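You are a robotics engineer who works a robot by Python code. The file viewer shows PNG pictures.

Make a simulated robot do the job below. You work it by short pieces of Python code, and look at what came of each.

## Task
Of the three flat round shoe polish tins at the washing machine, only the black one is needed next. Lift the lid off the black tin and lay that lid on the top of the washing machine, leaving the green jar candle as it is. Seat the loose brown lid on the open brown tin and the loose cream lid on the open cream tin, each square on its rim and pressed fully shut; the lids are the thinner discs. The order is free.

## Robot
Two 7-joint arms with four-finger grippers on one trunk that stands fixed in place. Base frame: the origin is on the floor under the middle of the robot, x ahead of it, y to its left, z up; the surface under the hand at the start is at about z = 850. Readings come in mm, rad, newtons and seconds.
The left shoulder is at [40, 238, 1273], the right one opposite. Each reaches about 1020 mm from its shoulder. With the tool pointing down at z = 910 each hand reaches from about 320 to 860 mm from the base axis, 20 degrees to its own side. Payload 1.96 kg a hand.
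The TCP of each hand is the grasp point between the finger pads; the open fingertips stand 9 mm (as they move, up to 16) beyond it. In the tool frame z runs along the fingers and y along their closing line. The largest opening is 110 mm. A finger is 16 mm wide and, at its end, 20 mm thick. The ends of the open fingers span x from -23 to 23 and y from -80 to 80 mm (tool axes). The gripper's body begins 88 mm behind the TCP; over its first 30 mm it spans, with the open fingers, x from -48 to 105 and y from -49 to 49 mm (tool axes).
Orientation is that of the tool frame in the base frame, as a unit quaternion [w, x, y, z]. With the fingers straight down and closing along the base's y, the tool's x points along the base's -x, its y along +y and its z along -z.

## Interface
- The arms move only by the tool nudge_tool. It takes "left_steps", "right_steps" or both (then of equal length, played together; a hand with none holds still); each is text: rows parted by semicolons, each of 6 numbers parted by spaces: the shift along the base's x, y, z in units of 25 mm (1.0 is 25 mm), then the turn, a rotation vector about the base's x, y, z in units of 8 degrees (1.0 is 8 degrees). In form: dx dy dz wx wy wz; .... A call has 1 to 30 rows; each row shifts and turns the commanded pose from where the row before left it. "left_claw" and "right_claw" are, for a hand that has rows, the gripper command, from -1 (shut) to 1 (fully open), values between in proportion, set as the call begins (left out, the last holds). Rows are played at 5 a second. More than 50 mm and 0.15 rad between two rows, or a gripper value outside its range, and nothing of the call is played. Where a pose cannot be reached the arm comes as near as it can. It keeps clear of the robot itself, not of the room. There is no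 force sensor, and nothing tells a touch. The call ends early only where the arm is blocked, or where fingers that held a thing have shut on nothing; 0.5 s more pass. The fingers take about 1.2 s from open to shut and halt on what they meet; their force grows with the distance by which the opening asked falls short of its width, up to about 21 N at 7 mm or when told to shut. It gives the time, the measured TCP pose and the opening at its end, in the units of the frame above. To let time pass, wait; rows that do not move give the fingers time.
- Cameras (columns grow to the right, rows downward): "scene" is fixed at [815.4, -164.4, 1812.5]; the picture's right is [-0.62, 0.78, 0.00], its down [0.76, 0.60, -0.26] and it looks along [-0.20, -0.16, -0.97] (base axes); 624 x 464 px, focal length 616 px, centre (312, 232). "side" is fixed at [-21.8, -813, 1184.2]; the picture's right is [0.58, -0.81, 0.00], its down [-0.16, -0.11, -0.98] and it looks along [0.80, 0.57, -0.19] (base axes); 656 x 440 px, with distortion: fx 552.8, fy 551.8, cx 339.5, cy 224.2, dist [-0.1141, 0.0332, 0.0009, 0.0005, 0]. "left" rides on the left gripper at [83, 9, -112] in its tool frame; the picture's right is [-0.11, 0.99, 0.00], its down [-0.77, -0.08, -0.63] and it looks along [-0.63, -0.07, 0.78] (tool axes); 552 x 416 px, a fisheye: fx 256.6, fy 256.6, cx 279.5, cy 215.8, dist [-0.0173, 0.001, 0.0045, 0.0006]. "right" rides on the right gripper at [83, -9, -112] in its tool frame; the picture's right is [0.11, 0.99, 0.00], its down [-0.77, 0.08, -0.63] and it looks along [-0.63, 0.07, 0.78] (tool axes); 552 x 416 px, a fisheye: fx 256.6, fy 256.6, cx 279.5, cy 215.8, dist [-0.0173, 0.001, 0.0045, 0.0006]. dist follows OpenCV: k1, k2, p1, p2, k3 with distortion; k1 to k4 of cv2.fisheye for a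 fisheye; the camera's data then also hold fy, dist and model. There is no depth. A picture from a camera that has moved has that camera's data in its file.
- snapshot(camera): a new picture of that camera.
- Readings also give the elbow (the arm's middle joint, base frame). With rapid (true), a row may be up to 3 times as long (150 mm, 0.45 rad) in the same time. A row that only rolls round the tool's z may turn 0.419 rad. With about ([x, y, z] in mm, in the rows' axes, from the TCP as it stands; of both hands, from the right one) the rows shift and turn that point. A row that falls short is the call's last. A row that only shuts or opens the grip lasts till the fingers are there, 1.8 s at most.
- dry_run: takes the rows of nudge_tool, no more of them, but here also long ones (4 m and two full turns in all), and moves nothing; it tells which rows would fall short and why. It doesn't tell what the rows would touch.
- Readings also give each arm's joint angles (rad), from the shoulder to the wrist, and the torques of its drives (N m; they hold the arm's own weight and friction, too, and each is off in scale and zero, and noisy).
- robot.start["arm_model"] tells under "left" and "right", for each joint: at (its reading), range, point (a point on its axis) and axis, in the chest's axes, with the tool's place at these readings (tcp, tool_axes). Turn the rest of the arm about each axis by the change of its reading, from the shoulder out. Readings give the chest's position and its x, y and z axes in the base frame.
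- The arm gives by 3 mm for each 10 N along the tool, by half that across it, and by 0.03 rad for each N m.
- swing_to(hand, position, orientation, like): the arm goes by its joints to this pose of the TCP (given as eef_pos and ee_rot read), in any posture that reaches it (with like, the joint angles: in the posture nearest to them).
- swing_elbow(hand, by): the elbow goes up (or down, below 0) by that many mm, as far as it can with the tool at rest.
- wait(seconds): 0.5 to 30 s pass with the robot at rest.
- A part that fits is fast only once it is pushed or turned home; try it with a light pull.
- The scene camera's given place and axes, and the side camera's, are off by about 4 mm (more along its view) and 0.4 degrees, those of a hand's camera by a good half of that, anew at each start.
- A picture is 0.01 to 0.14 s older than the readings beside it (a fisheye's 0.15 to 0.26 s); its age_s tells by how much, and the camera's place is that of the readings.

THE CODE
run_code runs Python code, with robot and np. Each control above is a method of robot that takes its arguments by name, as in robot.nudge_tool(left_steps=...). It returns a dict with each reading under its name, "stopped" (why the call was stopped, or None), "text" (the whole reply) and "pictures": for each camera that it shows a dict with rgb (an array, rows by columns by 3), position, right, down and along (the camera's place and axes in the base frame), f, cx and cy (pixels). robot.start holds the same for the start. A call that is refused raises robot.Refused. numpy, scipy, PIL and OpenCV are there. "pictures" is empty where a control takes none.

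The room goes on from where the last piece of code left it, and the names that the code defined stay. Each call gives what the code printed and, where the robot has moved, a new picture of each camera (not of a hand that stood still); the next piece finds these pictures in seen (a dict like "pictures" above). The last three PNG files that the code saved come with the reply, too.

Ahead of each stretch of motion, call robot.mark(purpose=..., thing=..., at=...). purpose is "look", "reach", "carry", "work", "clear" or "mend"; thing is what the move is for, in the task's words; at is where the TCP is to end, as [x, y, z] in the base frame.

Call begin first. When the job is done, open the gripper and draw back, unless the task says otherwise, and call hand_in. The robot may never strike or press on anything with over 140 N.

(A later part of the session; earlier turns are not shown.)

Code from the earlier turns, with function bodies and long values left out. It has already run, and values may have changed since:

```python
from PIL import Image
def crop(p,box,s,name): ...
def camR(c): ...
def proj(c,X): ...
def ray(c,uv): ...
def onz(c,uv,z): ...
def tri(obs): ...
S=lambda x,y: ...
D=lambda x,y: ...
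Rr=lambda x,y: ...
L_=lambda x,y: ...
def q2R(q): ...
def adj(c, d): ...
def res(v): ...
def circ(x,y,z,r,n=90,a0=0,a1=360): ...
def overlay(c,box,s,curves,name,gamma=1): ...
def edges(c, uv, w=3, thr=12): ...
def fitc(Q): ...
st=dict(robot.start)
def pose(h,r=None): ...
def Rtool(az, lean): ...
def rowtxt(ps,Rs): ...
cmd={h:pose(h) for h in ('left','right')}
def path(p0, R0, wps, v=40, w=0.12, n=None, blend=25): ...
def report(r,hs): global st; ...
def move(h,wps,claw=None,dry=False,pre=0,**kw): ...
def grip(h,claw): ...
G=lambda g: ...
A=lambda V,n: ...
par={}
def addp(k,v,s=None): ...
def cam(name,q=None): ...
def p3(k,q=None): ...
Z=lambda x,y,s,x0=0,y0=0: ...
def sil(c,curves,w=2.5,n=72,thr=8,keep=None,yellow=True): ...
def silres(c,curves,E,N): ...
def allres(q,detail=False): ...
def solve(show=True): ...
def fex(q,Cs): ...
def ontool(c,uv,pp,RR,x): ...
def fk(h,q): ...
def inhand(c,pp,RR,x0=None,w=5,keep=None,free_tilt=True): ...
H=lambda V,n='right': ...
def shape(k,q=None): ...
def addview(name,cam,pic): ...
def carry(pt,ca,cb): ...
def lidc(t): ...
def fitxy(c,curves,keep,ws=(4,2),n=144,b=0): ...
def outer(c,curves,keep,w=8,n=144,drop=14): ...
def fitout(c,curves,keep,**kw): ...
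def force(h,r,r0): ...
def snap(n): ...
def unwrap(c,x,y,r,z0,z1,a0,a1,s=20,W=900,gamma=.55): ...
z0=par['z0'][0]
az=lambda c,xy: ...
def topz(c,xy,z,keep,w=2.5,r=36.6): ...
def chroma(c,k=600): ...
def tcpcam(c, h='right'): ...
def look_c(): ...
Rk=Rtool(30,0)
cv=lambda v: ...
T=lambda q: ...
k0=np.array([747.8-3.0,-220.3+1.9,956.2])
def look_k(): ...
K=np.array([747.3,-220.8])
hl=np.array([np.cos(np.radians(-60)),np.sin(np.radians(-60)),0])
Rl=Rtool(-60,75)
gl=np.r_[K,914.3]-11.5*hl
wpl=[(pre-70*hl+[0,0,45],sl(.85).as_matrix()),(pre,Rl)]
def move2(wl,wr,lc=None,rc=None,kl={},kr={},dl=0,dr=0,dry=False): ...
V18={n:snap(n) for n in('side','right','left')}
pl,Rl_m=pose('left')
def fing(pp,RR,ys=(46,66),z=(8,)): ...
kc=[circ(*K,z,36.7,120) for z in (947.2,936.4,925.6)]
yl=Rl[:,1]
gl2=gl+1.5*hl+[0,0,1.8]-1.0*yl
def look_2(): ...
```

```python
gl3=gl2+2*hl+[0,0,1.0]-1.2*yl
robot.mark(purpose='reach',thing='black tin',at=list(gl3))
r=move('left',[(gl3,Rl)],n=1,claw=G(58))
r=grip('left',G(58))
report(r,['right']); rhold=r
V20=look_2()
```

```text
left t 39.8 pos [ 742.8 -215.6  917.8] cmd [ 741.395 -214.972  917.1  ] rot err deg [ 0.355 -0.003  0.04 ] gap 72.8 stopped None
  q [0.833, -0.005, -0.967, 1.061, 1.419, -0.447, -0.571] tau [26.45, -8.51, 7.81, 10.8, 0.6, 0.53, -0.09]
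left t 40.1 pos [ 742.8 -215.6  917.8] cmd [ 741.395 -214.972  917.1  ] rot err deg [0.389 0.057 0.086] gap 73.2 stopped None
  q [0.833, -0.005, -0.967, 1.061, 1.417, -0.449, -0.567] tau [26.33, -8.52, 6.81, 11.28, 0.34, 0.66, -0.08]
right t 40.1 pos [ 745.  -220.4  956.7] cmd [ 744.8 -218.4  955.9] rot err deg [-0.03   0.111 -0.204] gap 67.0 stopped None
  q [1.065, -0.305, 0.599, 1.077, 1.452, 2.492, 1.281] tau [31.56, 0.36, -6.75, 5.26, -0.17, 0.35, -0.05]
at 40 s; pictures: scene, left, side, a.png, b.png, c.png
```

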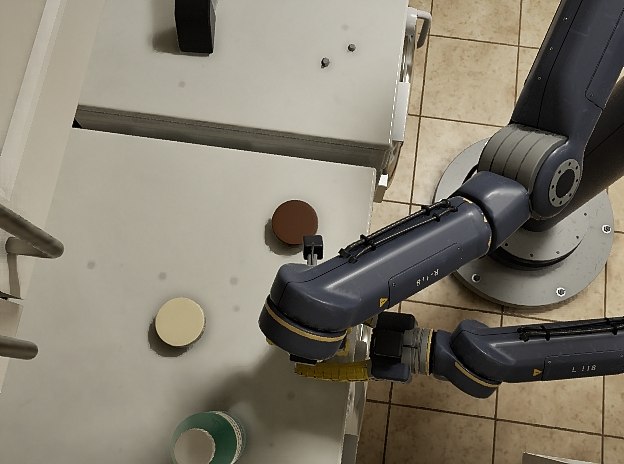

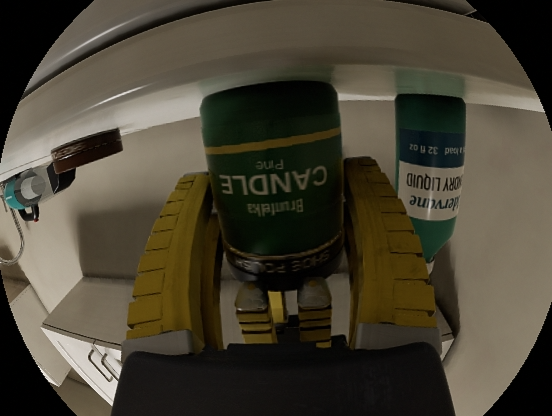

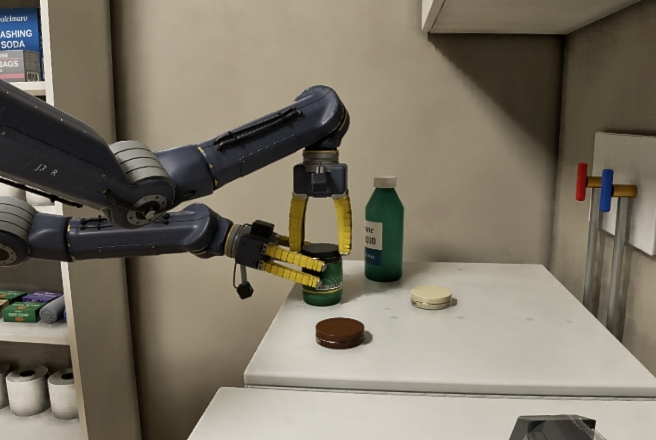

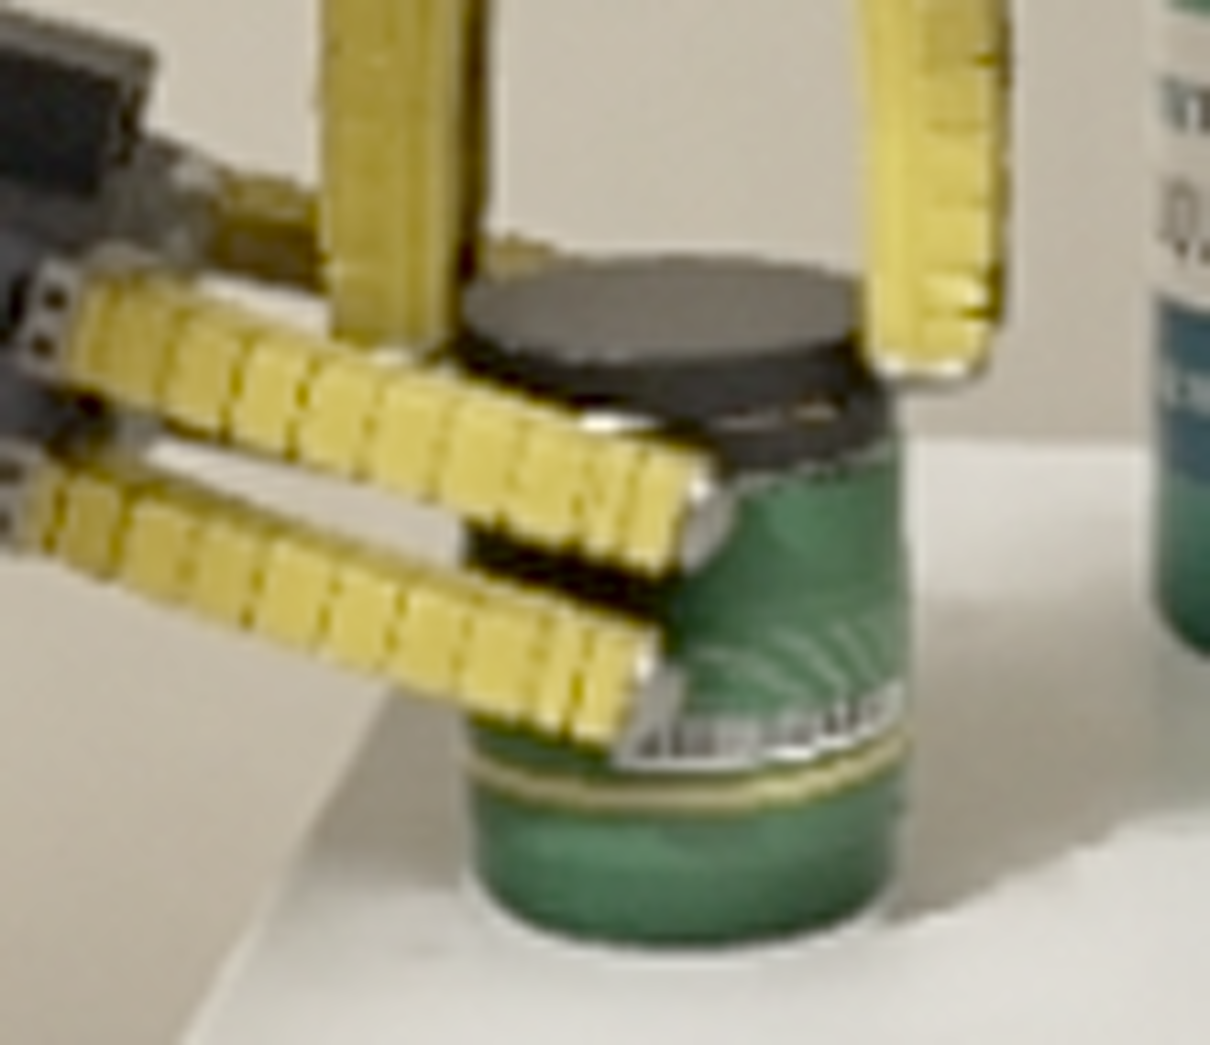

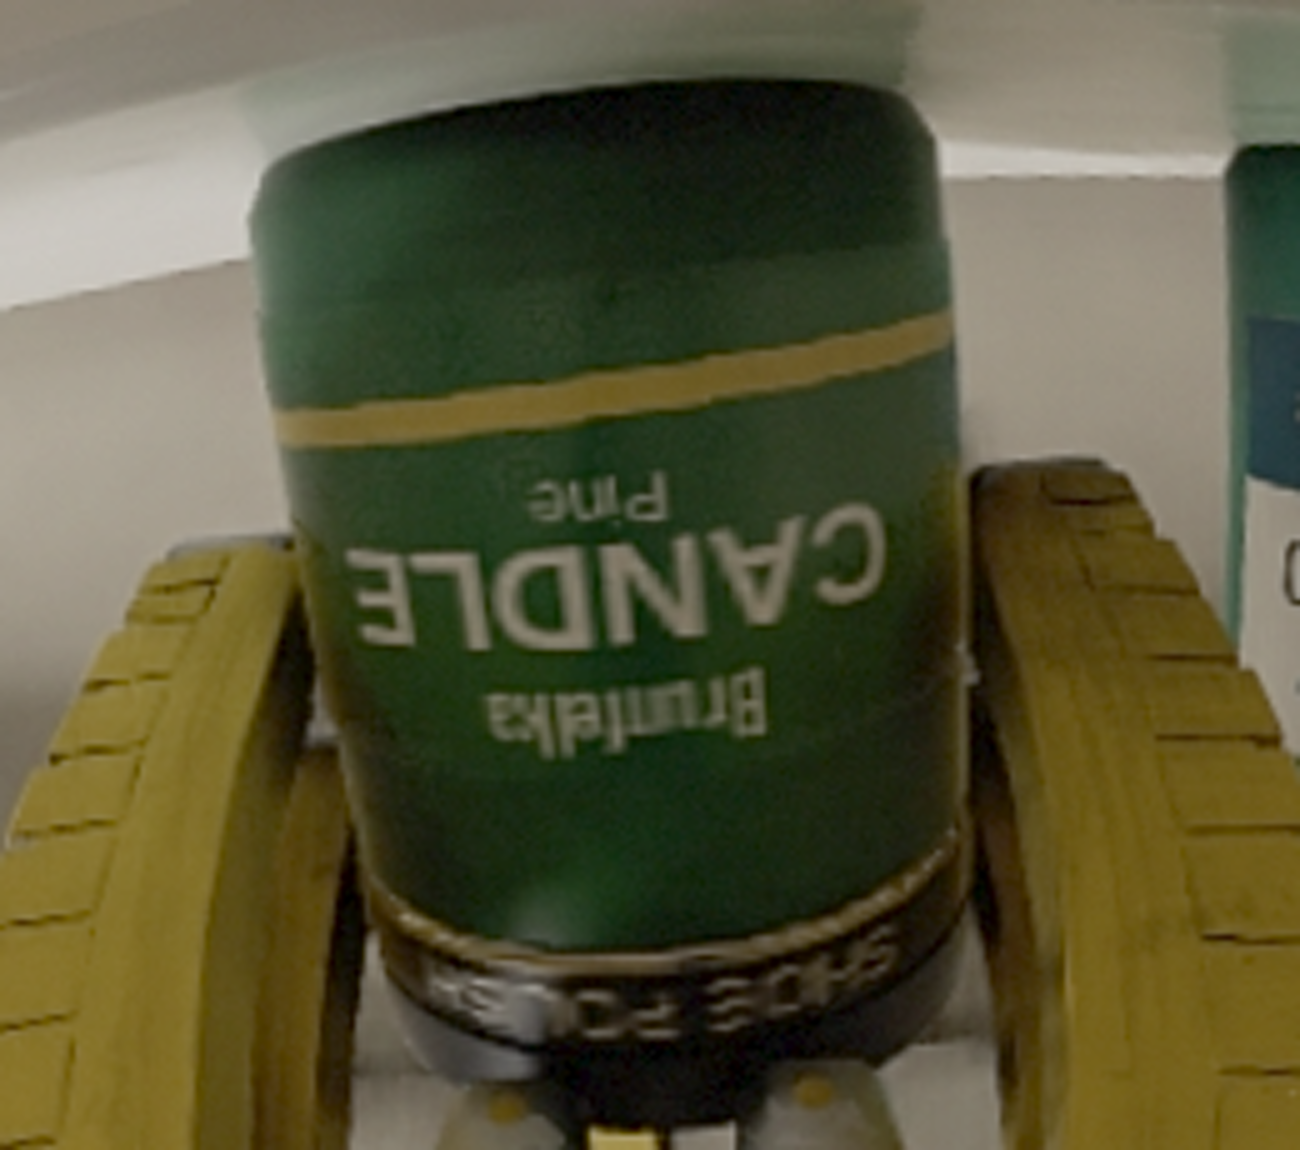

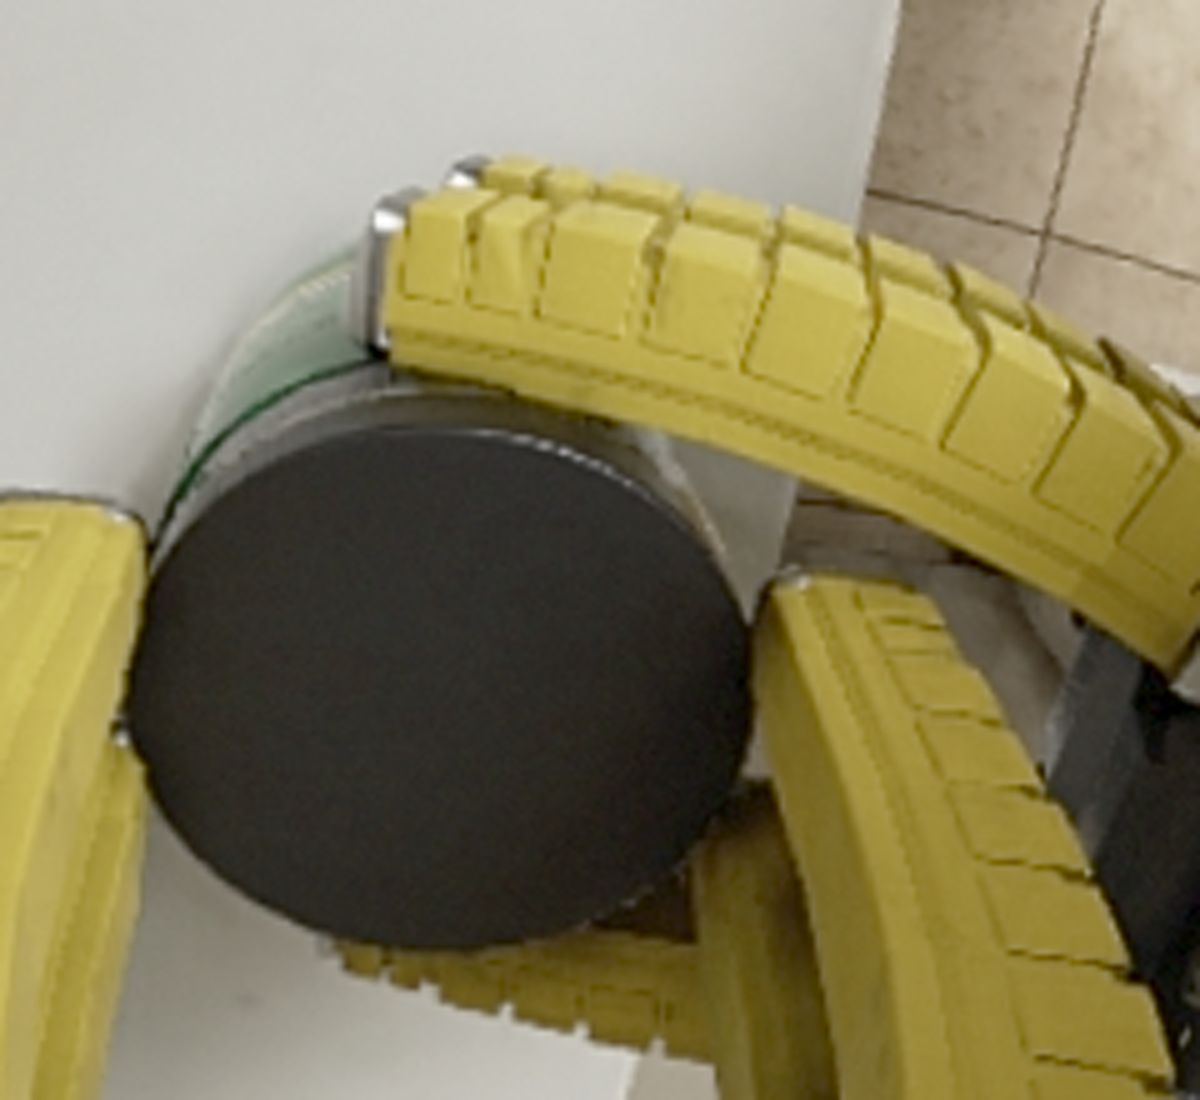

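```python
robot.mark(purpose='work',thing='lid of the black tin',at=list(k0+[0,0,10]))
r=move('right',[(k0+[0,0,10],Rk)],v=3)
report(r,['left'])
print(force('right',r,rhold),force('left',r,rhold))
V21=look_2()
```

```text
right t 41.5 pos [ 744.6 -220.2  966.1] cmd [ 744.8 -218.4  966.2] rot err deg [-0.14   0.081 -0.204] gap 66.5 stopped None
  q [1.079, -0.307, 0.604, 1.08, 1.422, 2.513, 1.258] tau [32.88, 1.01, -6.88, 5.86, -0.35, 0.28, 0.0]
left t 41.5 pos [ 742.2 -217.   916.1] cmd [ 741.395 -214.972  917.1  ] rot err deg [ 0.415 -0.038 -0.039] gap 73.2 stopped None
  q [0.833, -0.005, -0.969, 1.061, 1.415, -0.449, -0.567] tau [25.31, -7.82, 7.77, 10.1, 0.25, 0.35, -0.05]
[ 0.831  0.614 -2.037] [ 0.171 -1.652  1.17 ]
at 42 s; pictures: scene, right, side, a.png, b.png, c.png
```

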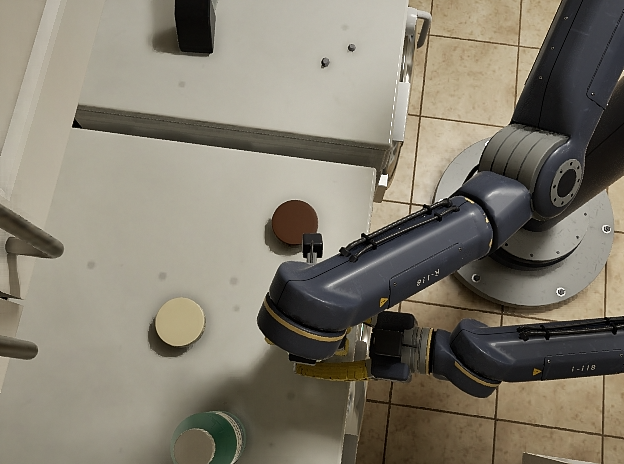

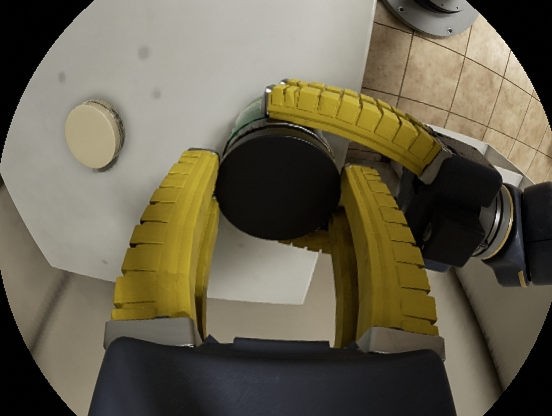

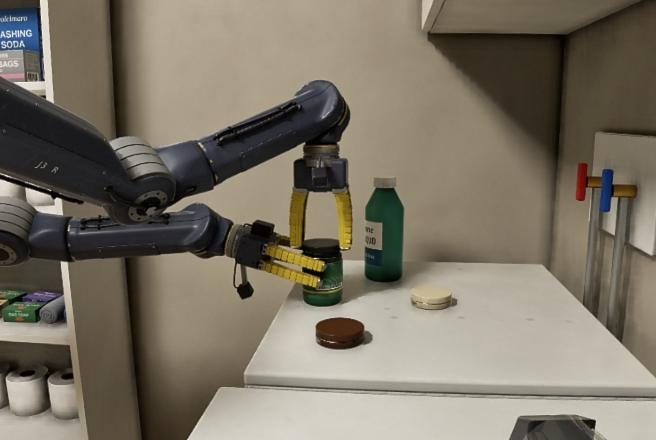

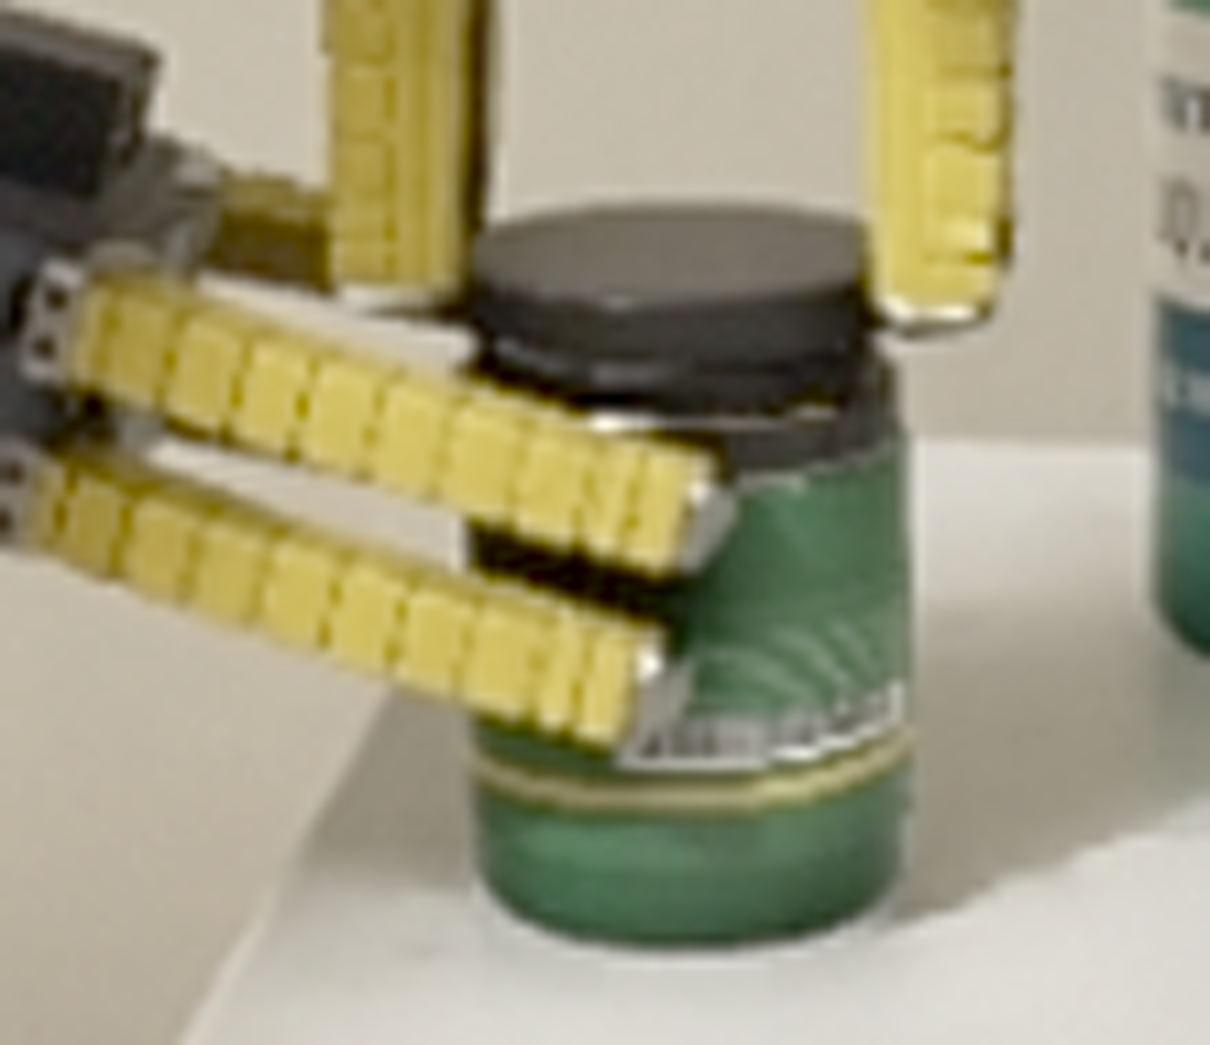

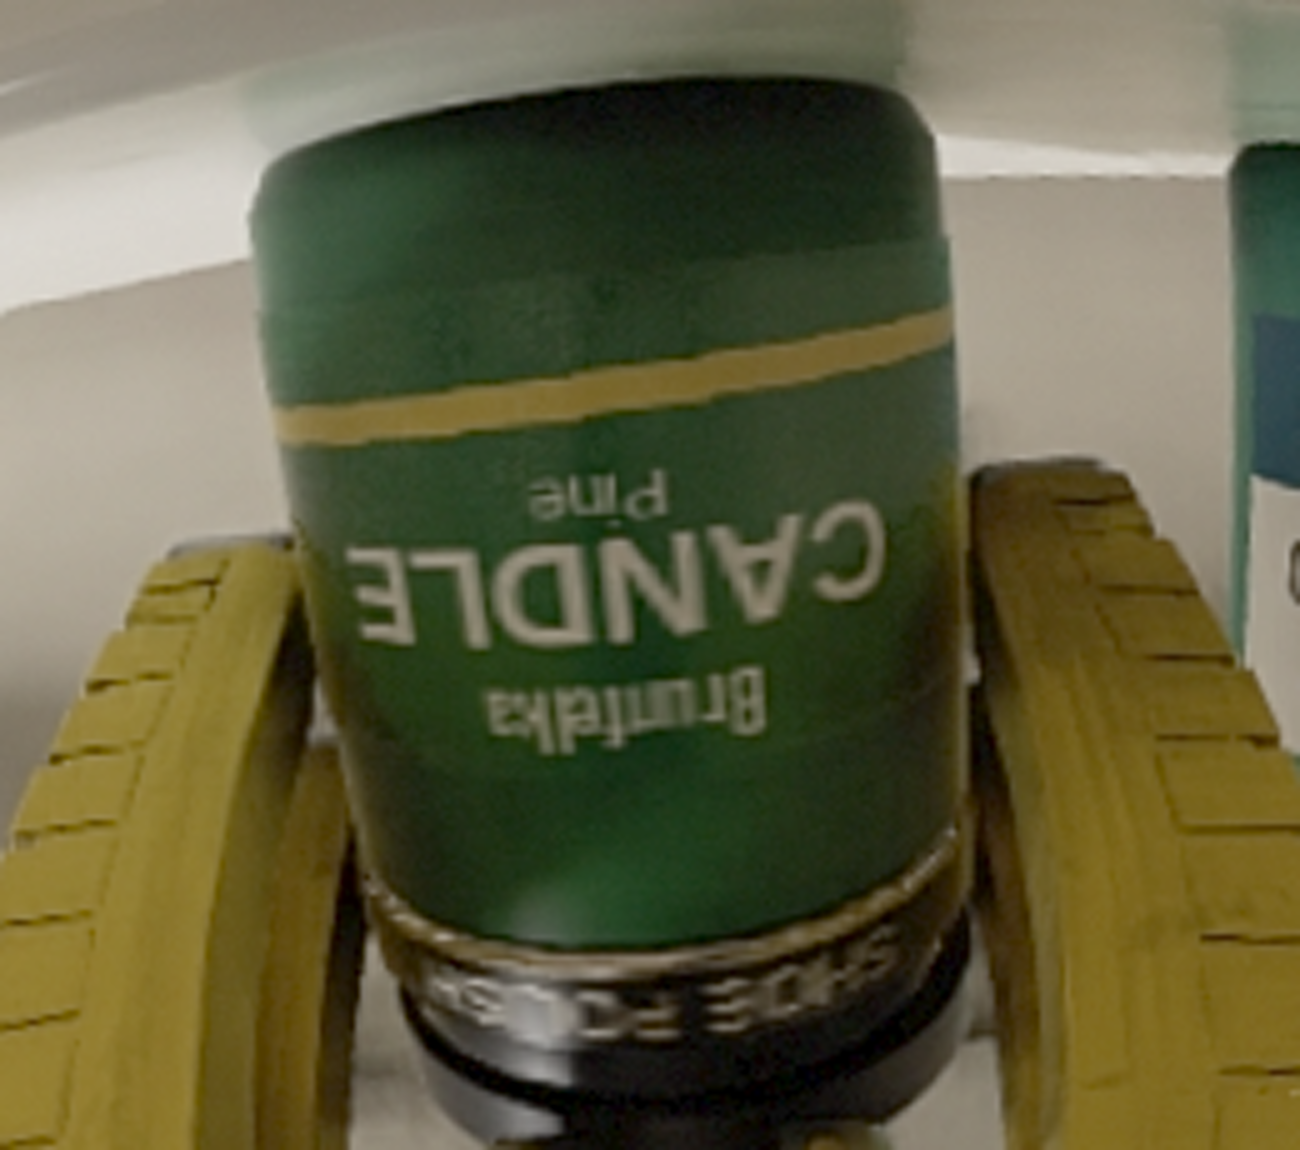

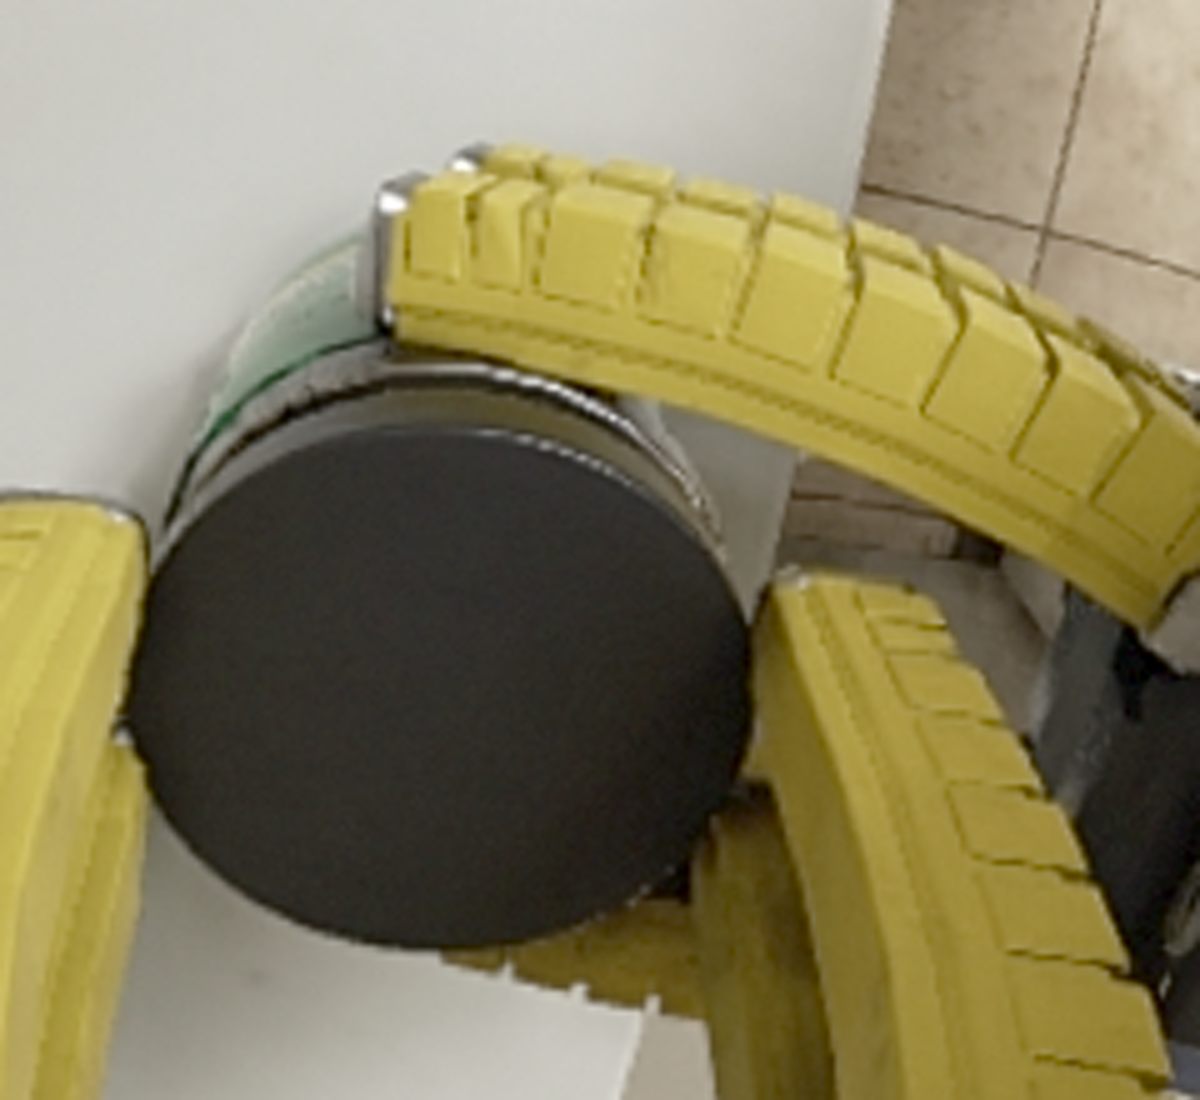

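```python
dest=np.array([733,-395,864.3])
wr=[(k0+[0,0,38],Rk),((737,-340,988),Rk),((733,-395,930),Rk),(dest+[0,0,7],Rk)]
wl=[(gl3-75*hl,Rl),(gl3-135*hl+[0,0,35],Rl)]
kw=dict(kl=dict(v=25),kr=dict(v=28,blend=14),dl=5)
move2(wl,wr,dry=True,**kw)
robot.mark(purpose='carry',thing='lid of the black tin',at=list(dest))
r=move2(wl,wr,lc=G(100),**kw); rfree=r
r=move('right',[(dest,Rk)],v=5)
print(force('right',r,rfree),fk('right',r['right_joint angles'])[0])
overlay(snap('side'),(285,225,465,360),7,[],'a.png',.6)
```

```text
13 every row is in reach
left t 44.6 pos [673.2 -98.1 951. ] cmd [673.895 -98.058 952.1  ] rot err deg [ 0.388 -0.127  0.136] gap 100.5 stopped None
  q [0.682, 0.284, -0.878, 1.585, 1.189, -0.63, -0.171] tau [23.24, -2.23, 8.34, 9.69, 0.34, 1.19, -0.36]
right t 44.6 pos [ 731.9 -397.8  869.7] cmd [ 733.  -395.   871.3] rot err deg [-0.111 -0.03  -0.233] gap 66.5 stopped None
  q [1.019, -0.056, 0.742, 0.939, 1.721, 2.187, 1.306] tau [30.96, 4.58, -6.39, 5.93, -0.19, 0.32, -0.15]
right t 45.3 pos [ 733.2 -396.6  865.9] cmd [ 733.  -395.   864.3] rot err deg [-0.111 -0.03  -0.233] gap 66.7 stopped None
  q [1.018, -0.054, 0.745, 0.929, 1.731, 2.169, 1.318] tau [30.03, 4.02, -5.56, 4.92, -0.08, 0.1, -0.1]
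[-2.076  0.492  3.489] [ 733.524 -397.314  866.385]
at 45 s; pictures: scene, right, left, side, a.png
```

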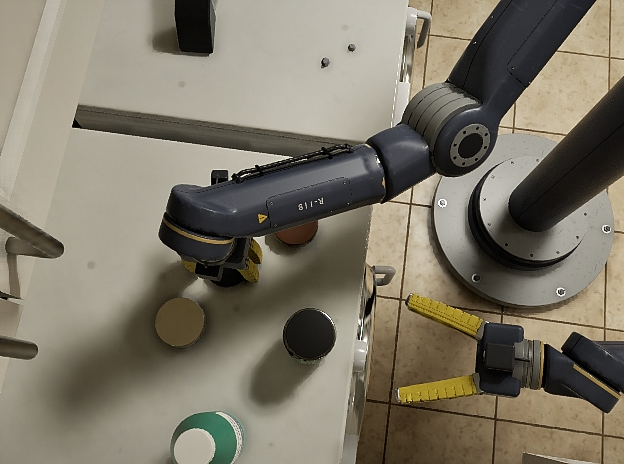

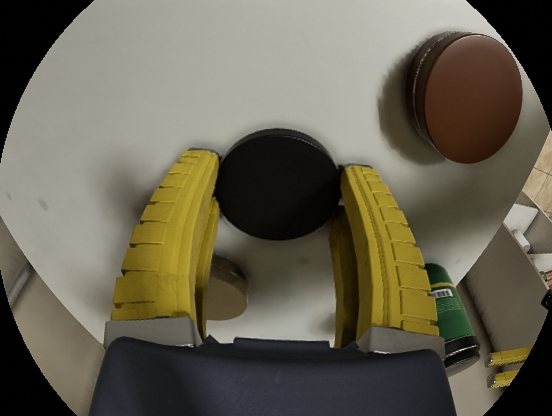

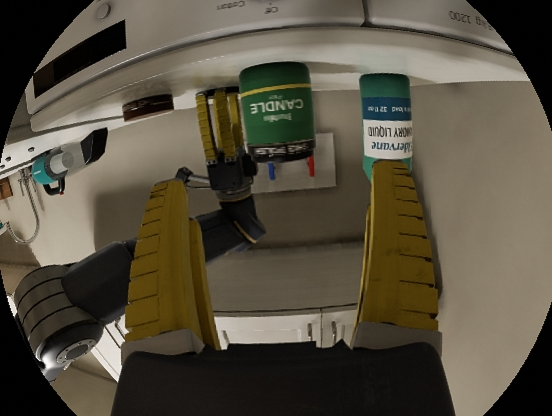

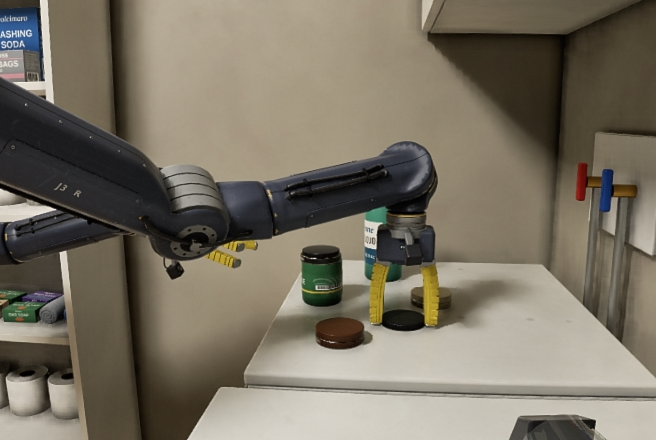

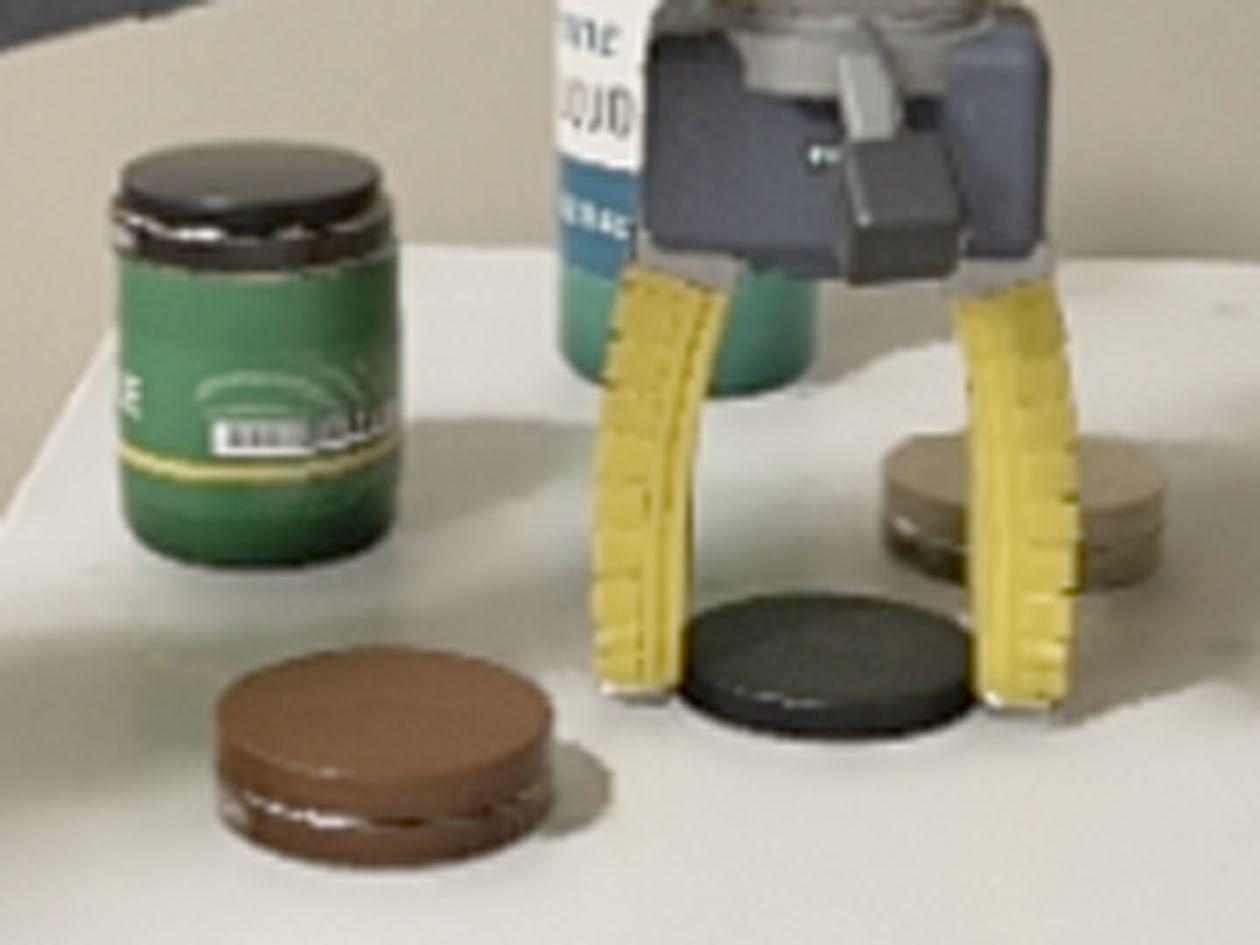

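```python
robot.mark(purpose='clear',thing='lid of the black tin',at=[630,-470,1040])
r=grip('right',G(88))
r=move('right',[((733,-395,935),Rk),((630,-470,1040),Rk)],claw=1,v=35,blend=25)
VF={n:snap(n) for n in('side','scene','right')}
overlay(VF['side'],(285,225,475,365),7,[],'a.png',.65)
overlay(VF['scene'],(130,170,370,390),5,[],'b.png',.7)
ims=[]; c=H(VF,'side')
for xy,zb in ((par['bt']+[-1.7,.8],z0),(par['ct']+[2,1],z0)):
    a=az(c,xy); ims.append(unwrap(c,*xy,36.7,zb-5,zb+30,a-60,a+60,W=480,gamma=.7)[:700])
Image.fromarray(np.hstack(ims)).save('c.png')
```

```text
right t 46.3 pos [ 733.3 -397.5  865.8] cmd [ 733.  -395.   864.3] rot err deg [-0.111 -0.03  -0.233] gap 88.5 stopped None
  q [1.016, -0.054, 0.745, 0.929, 1.733, 2.166, 1.319] tau [31.53, 4.62, -6.75, 5.74, -0.34, 0.32, -0.04]
right t 48.5 pos [ 631.1 -471.5 1038.3] cmd [ 630. -470. 1040.] rot err deg [-0.081 -0.14  -0.204] gap 109.5 stopped None
  q [1.272, -0.178, 1.101, 1.452, 0.953, 2.499, 0.499] tau [30.24, 3.03, -10.31, 2.45, -0.34, 0.33, -0.04]
at 49 s; pictures: scene, right, side, a.png, b.png, c.png
```

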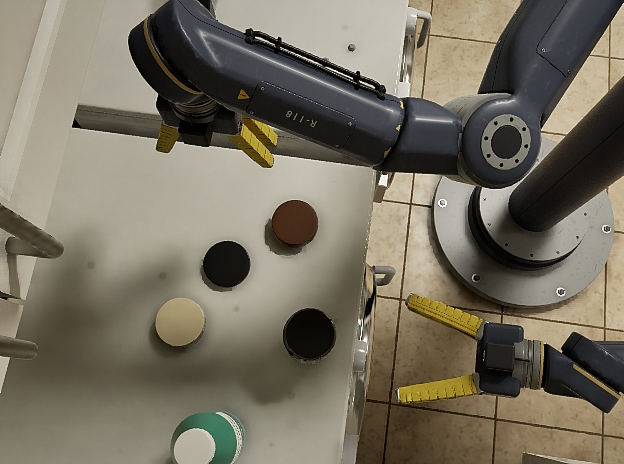

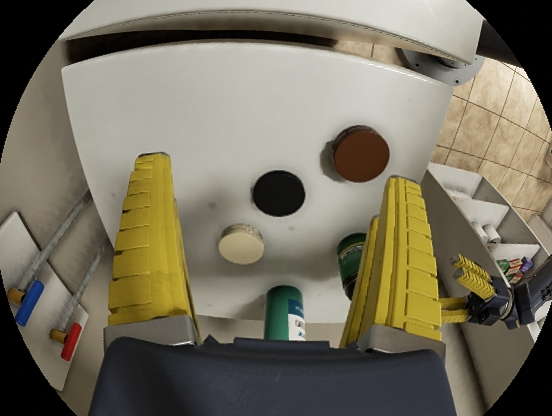

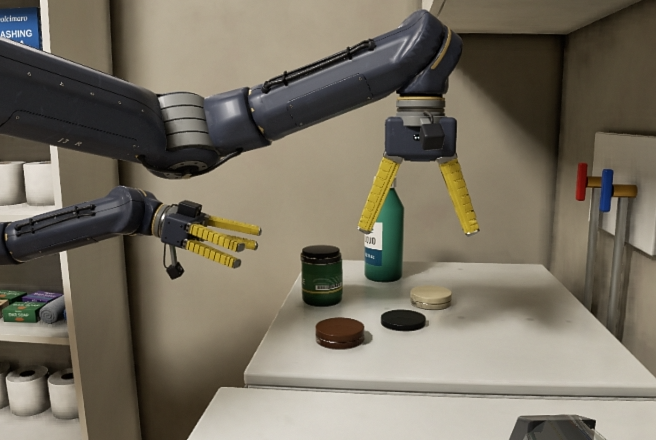

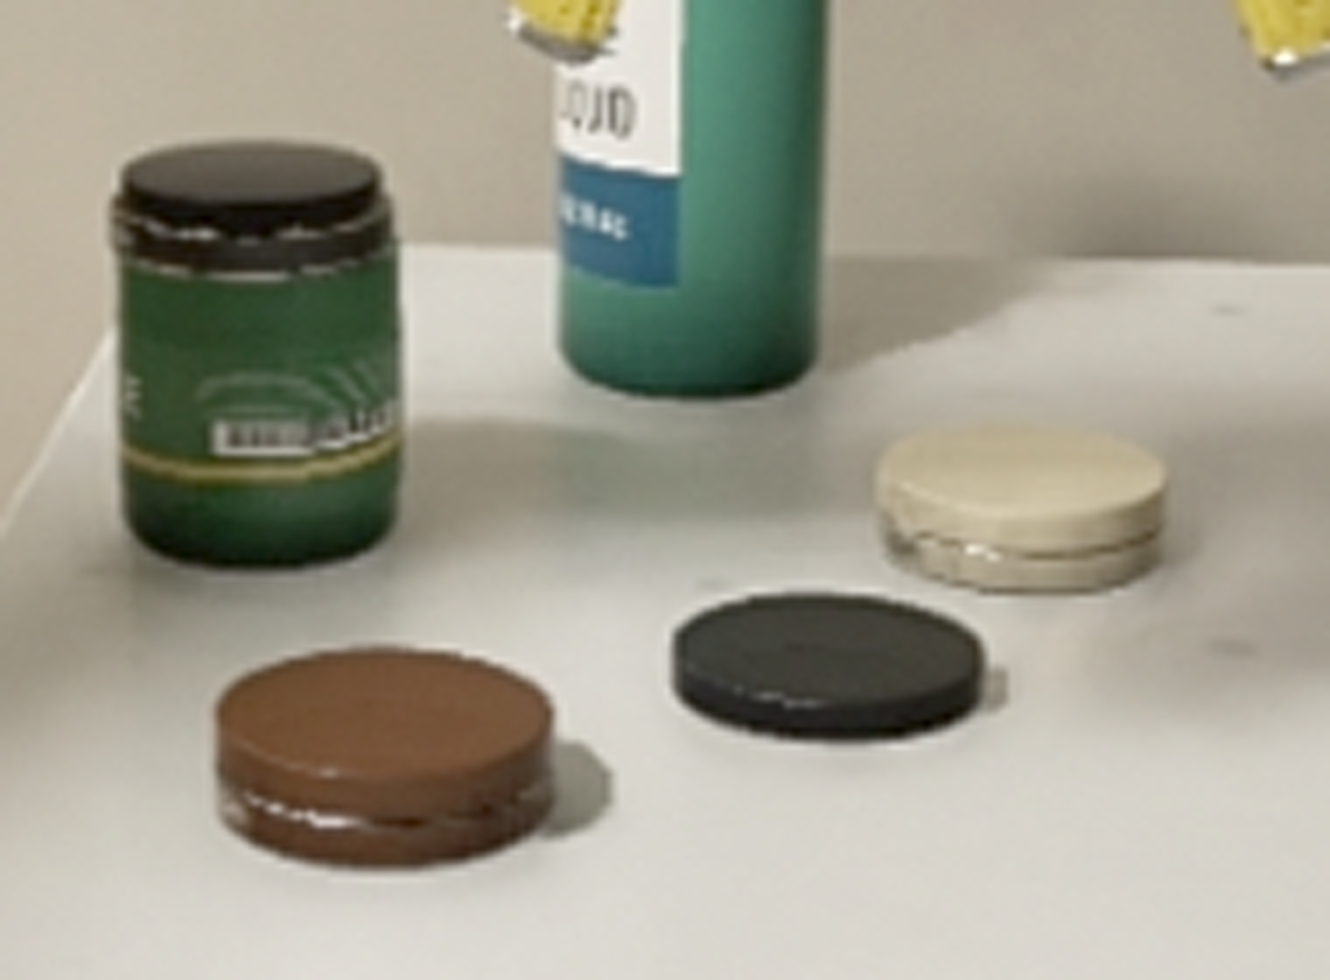

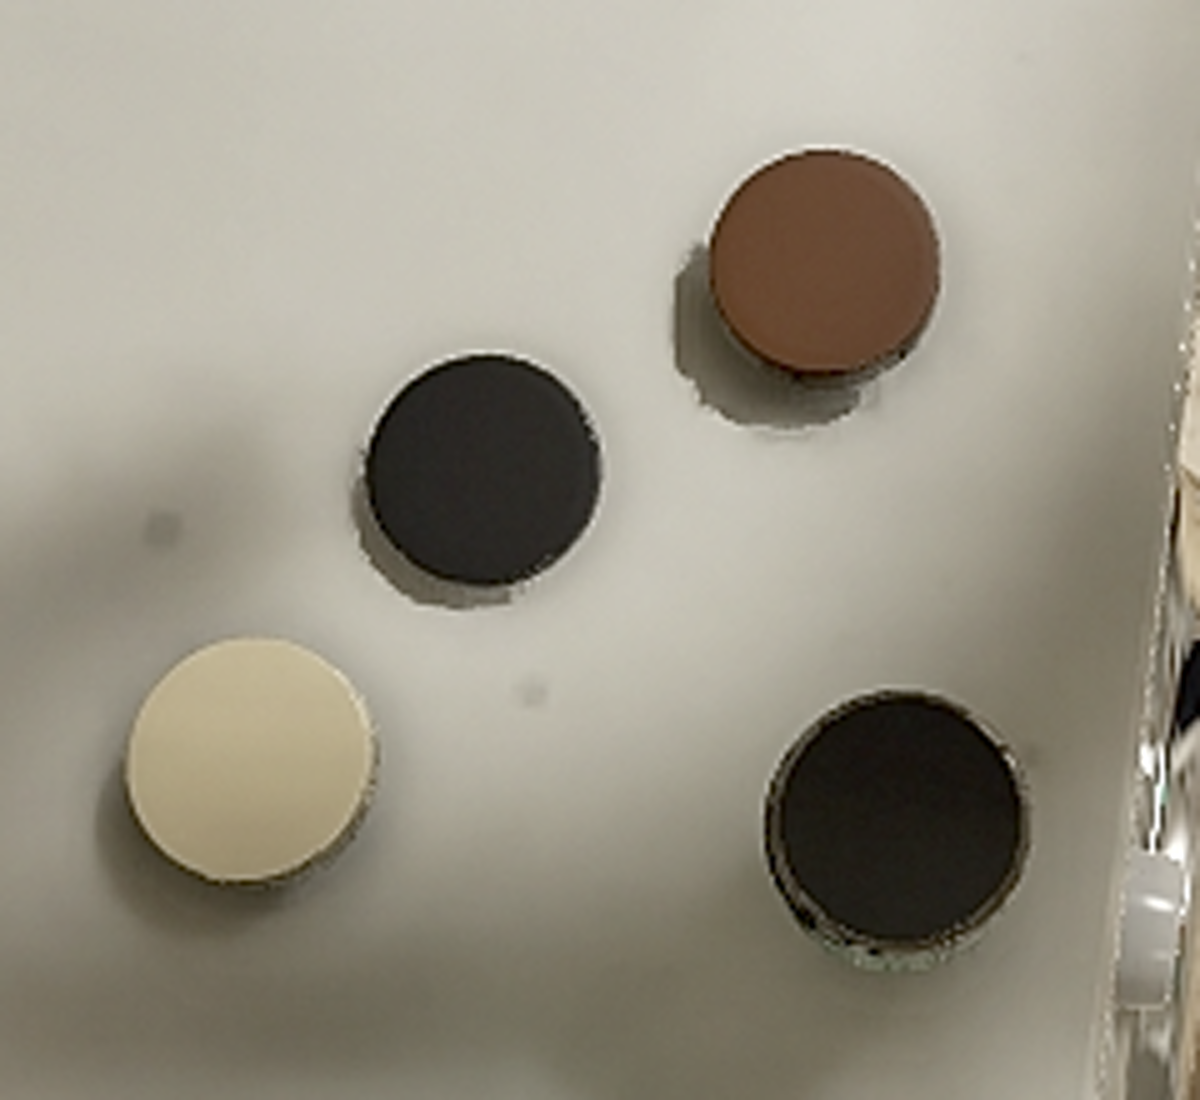

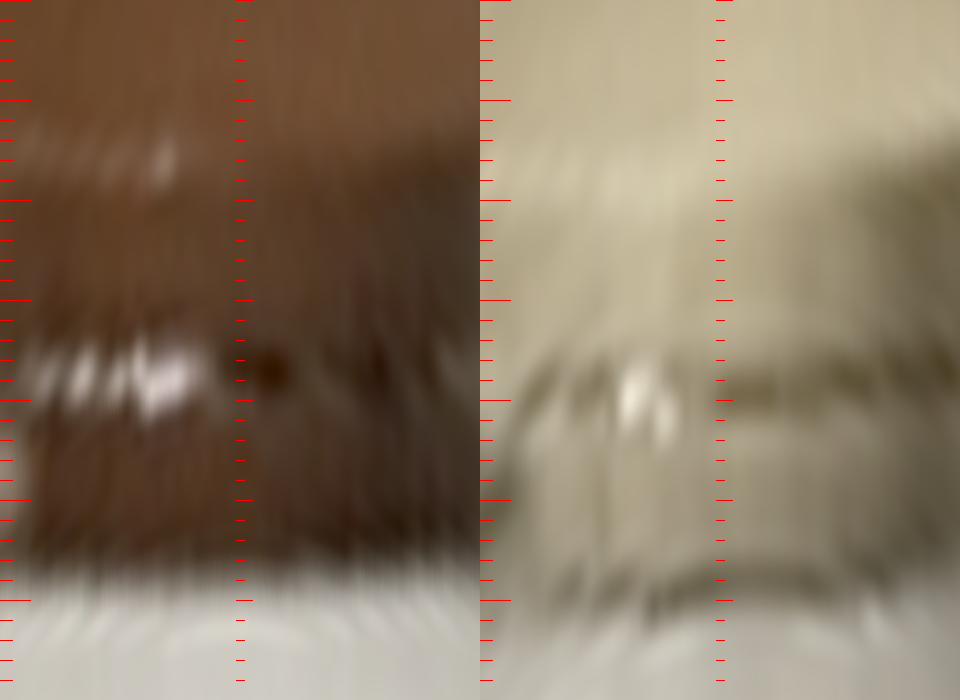

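Request:
hand_in()

```text
Handed in.
```

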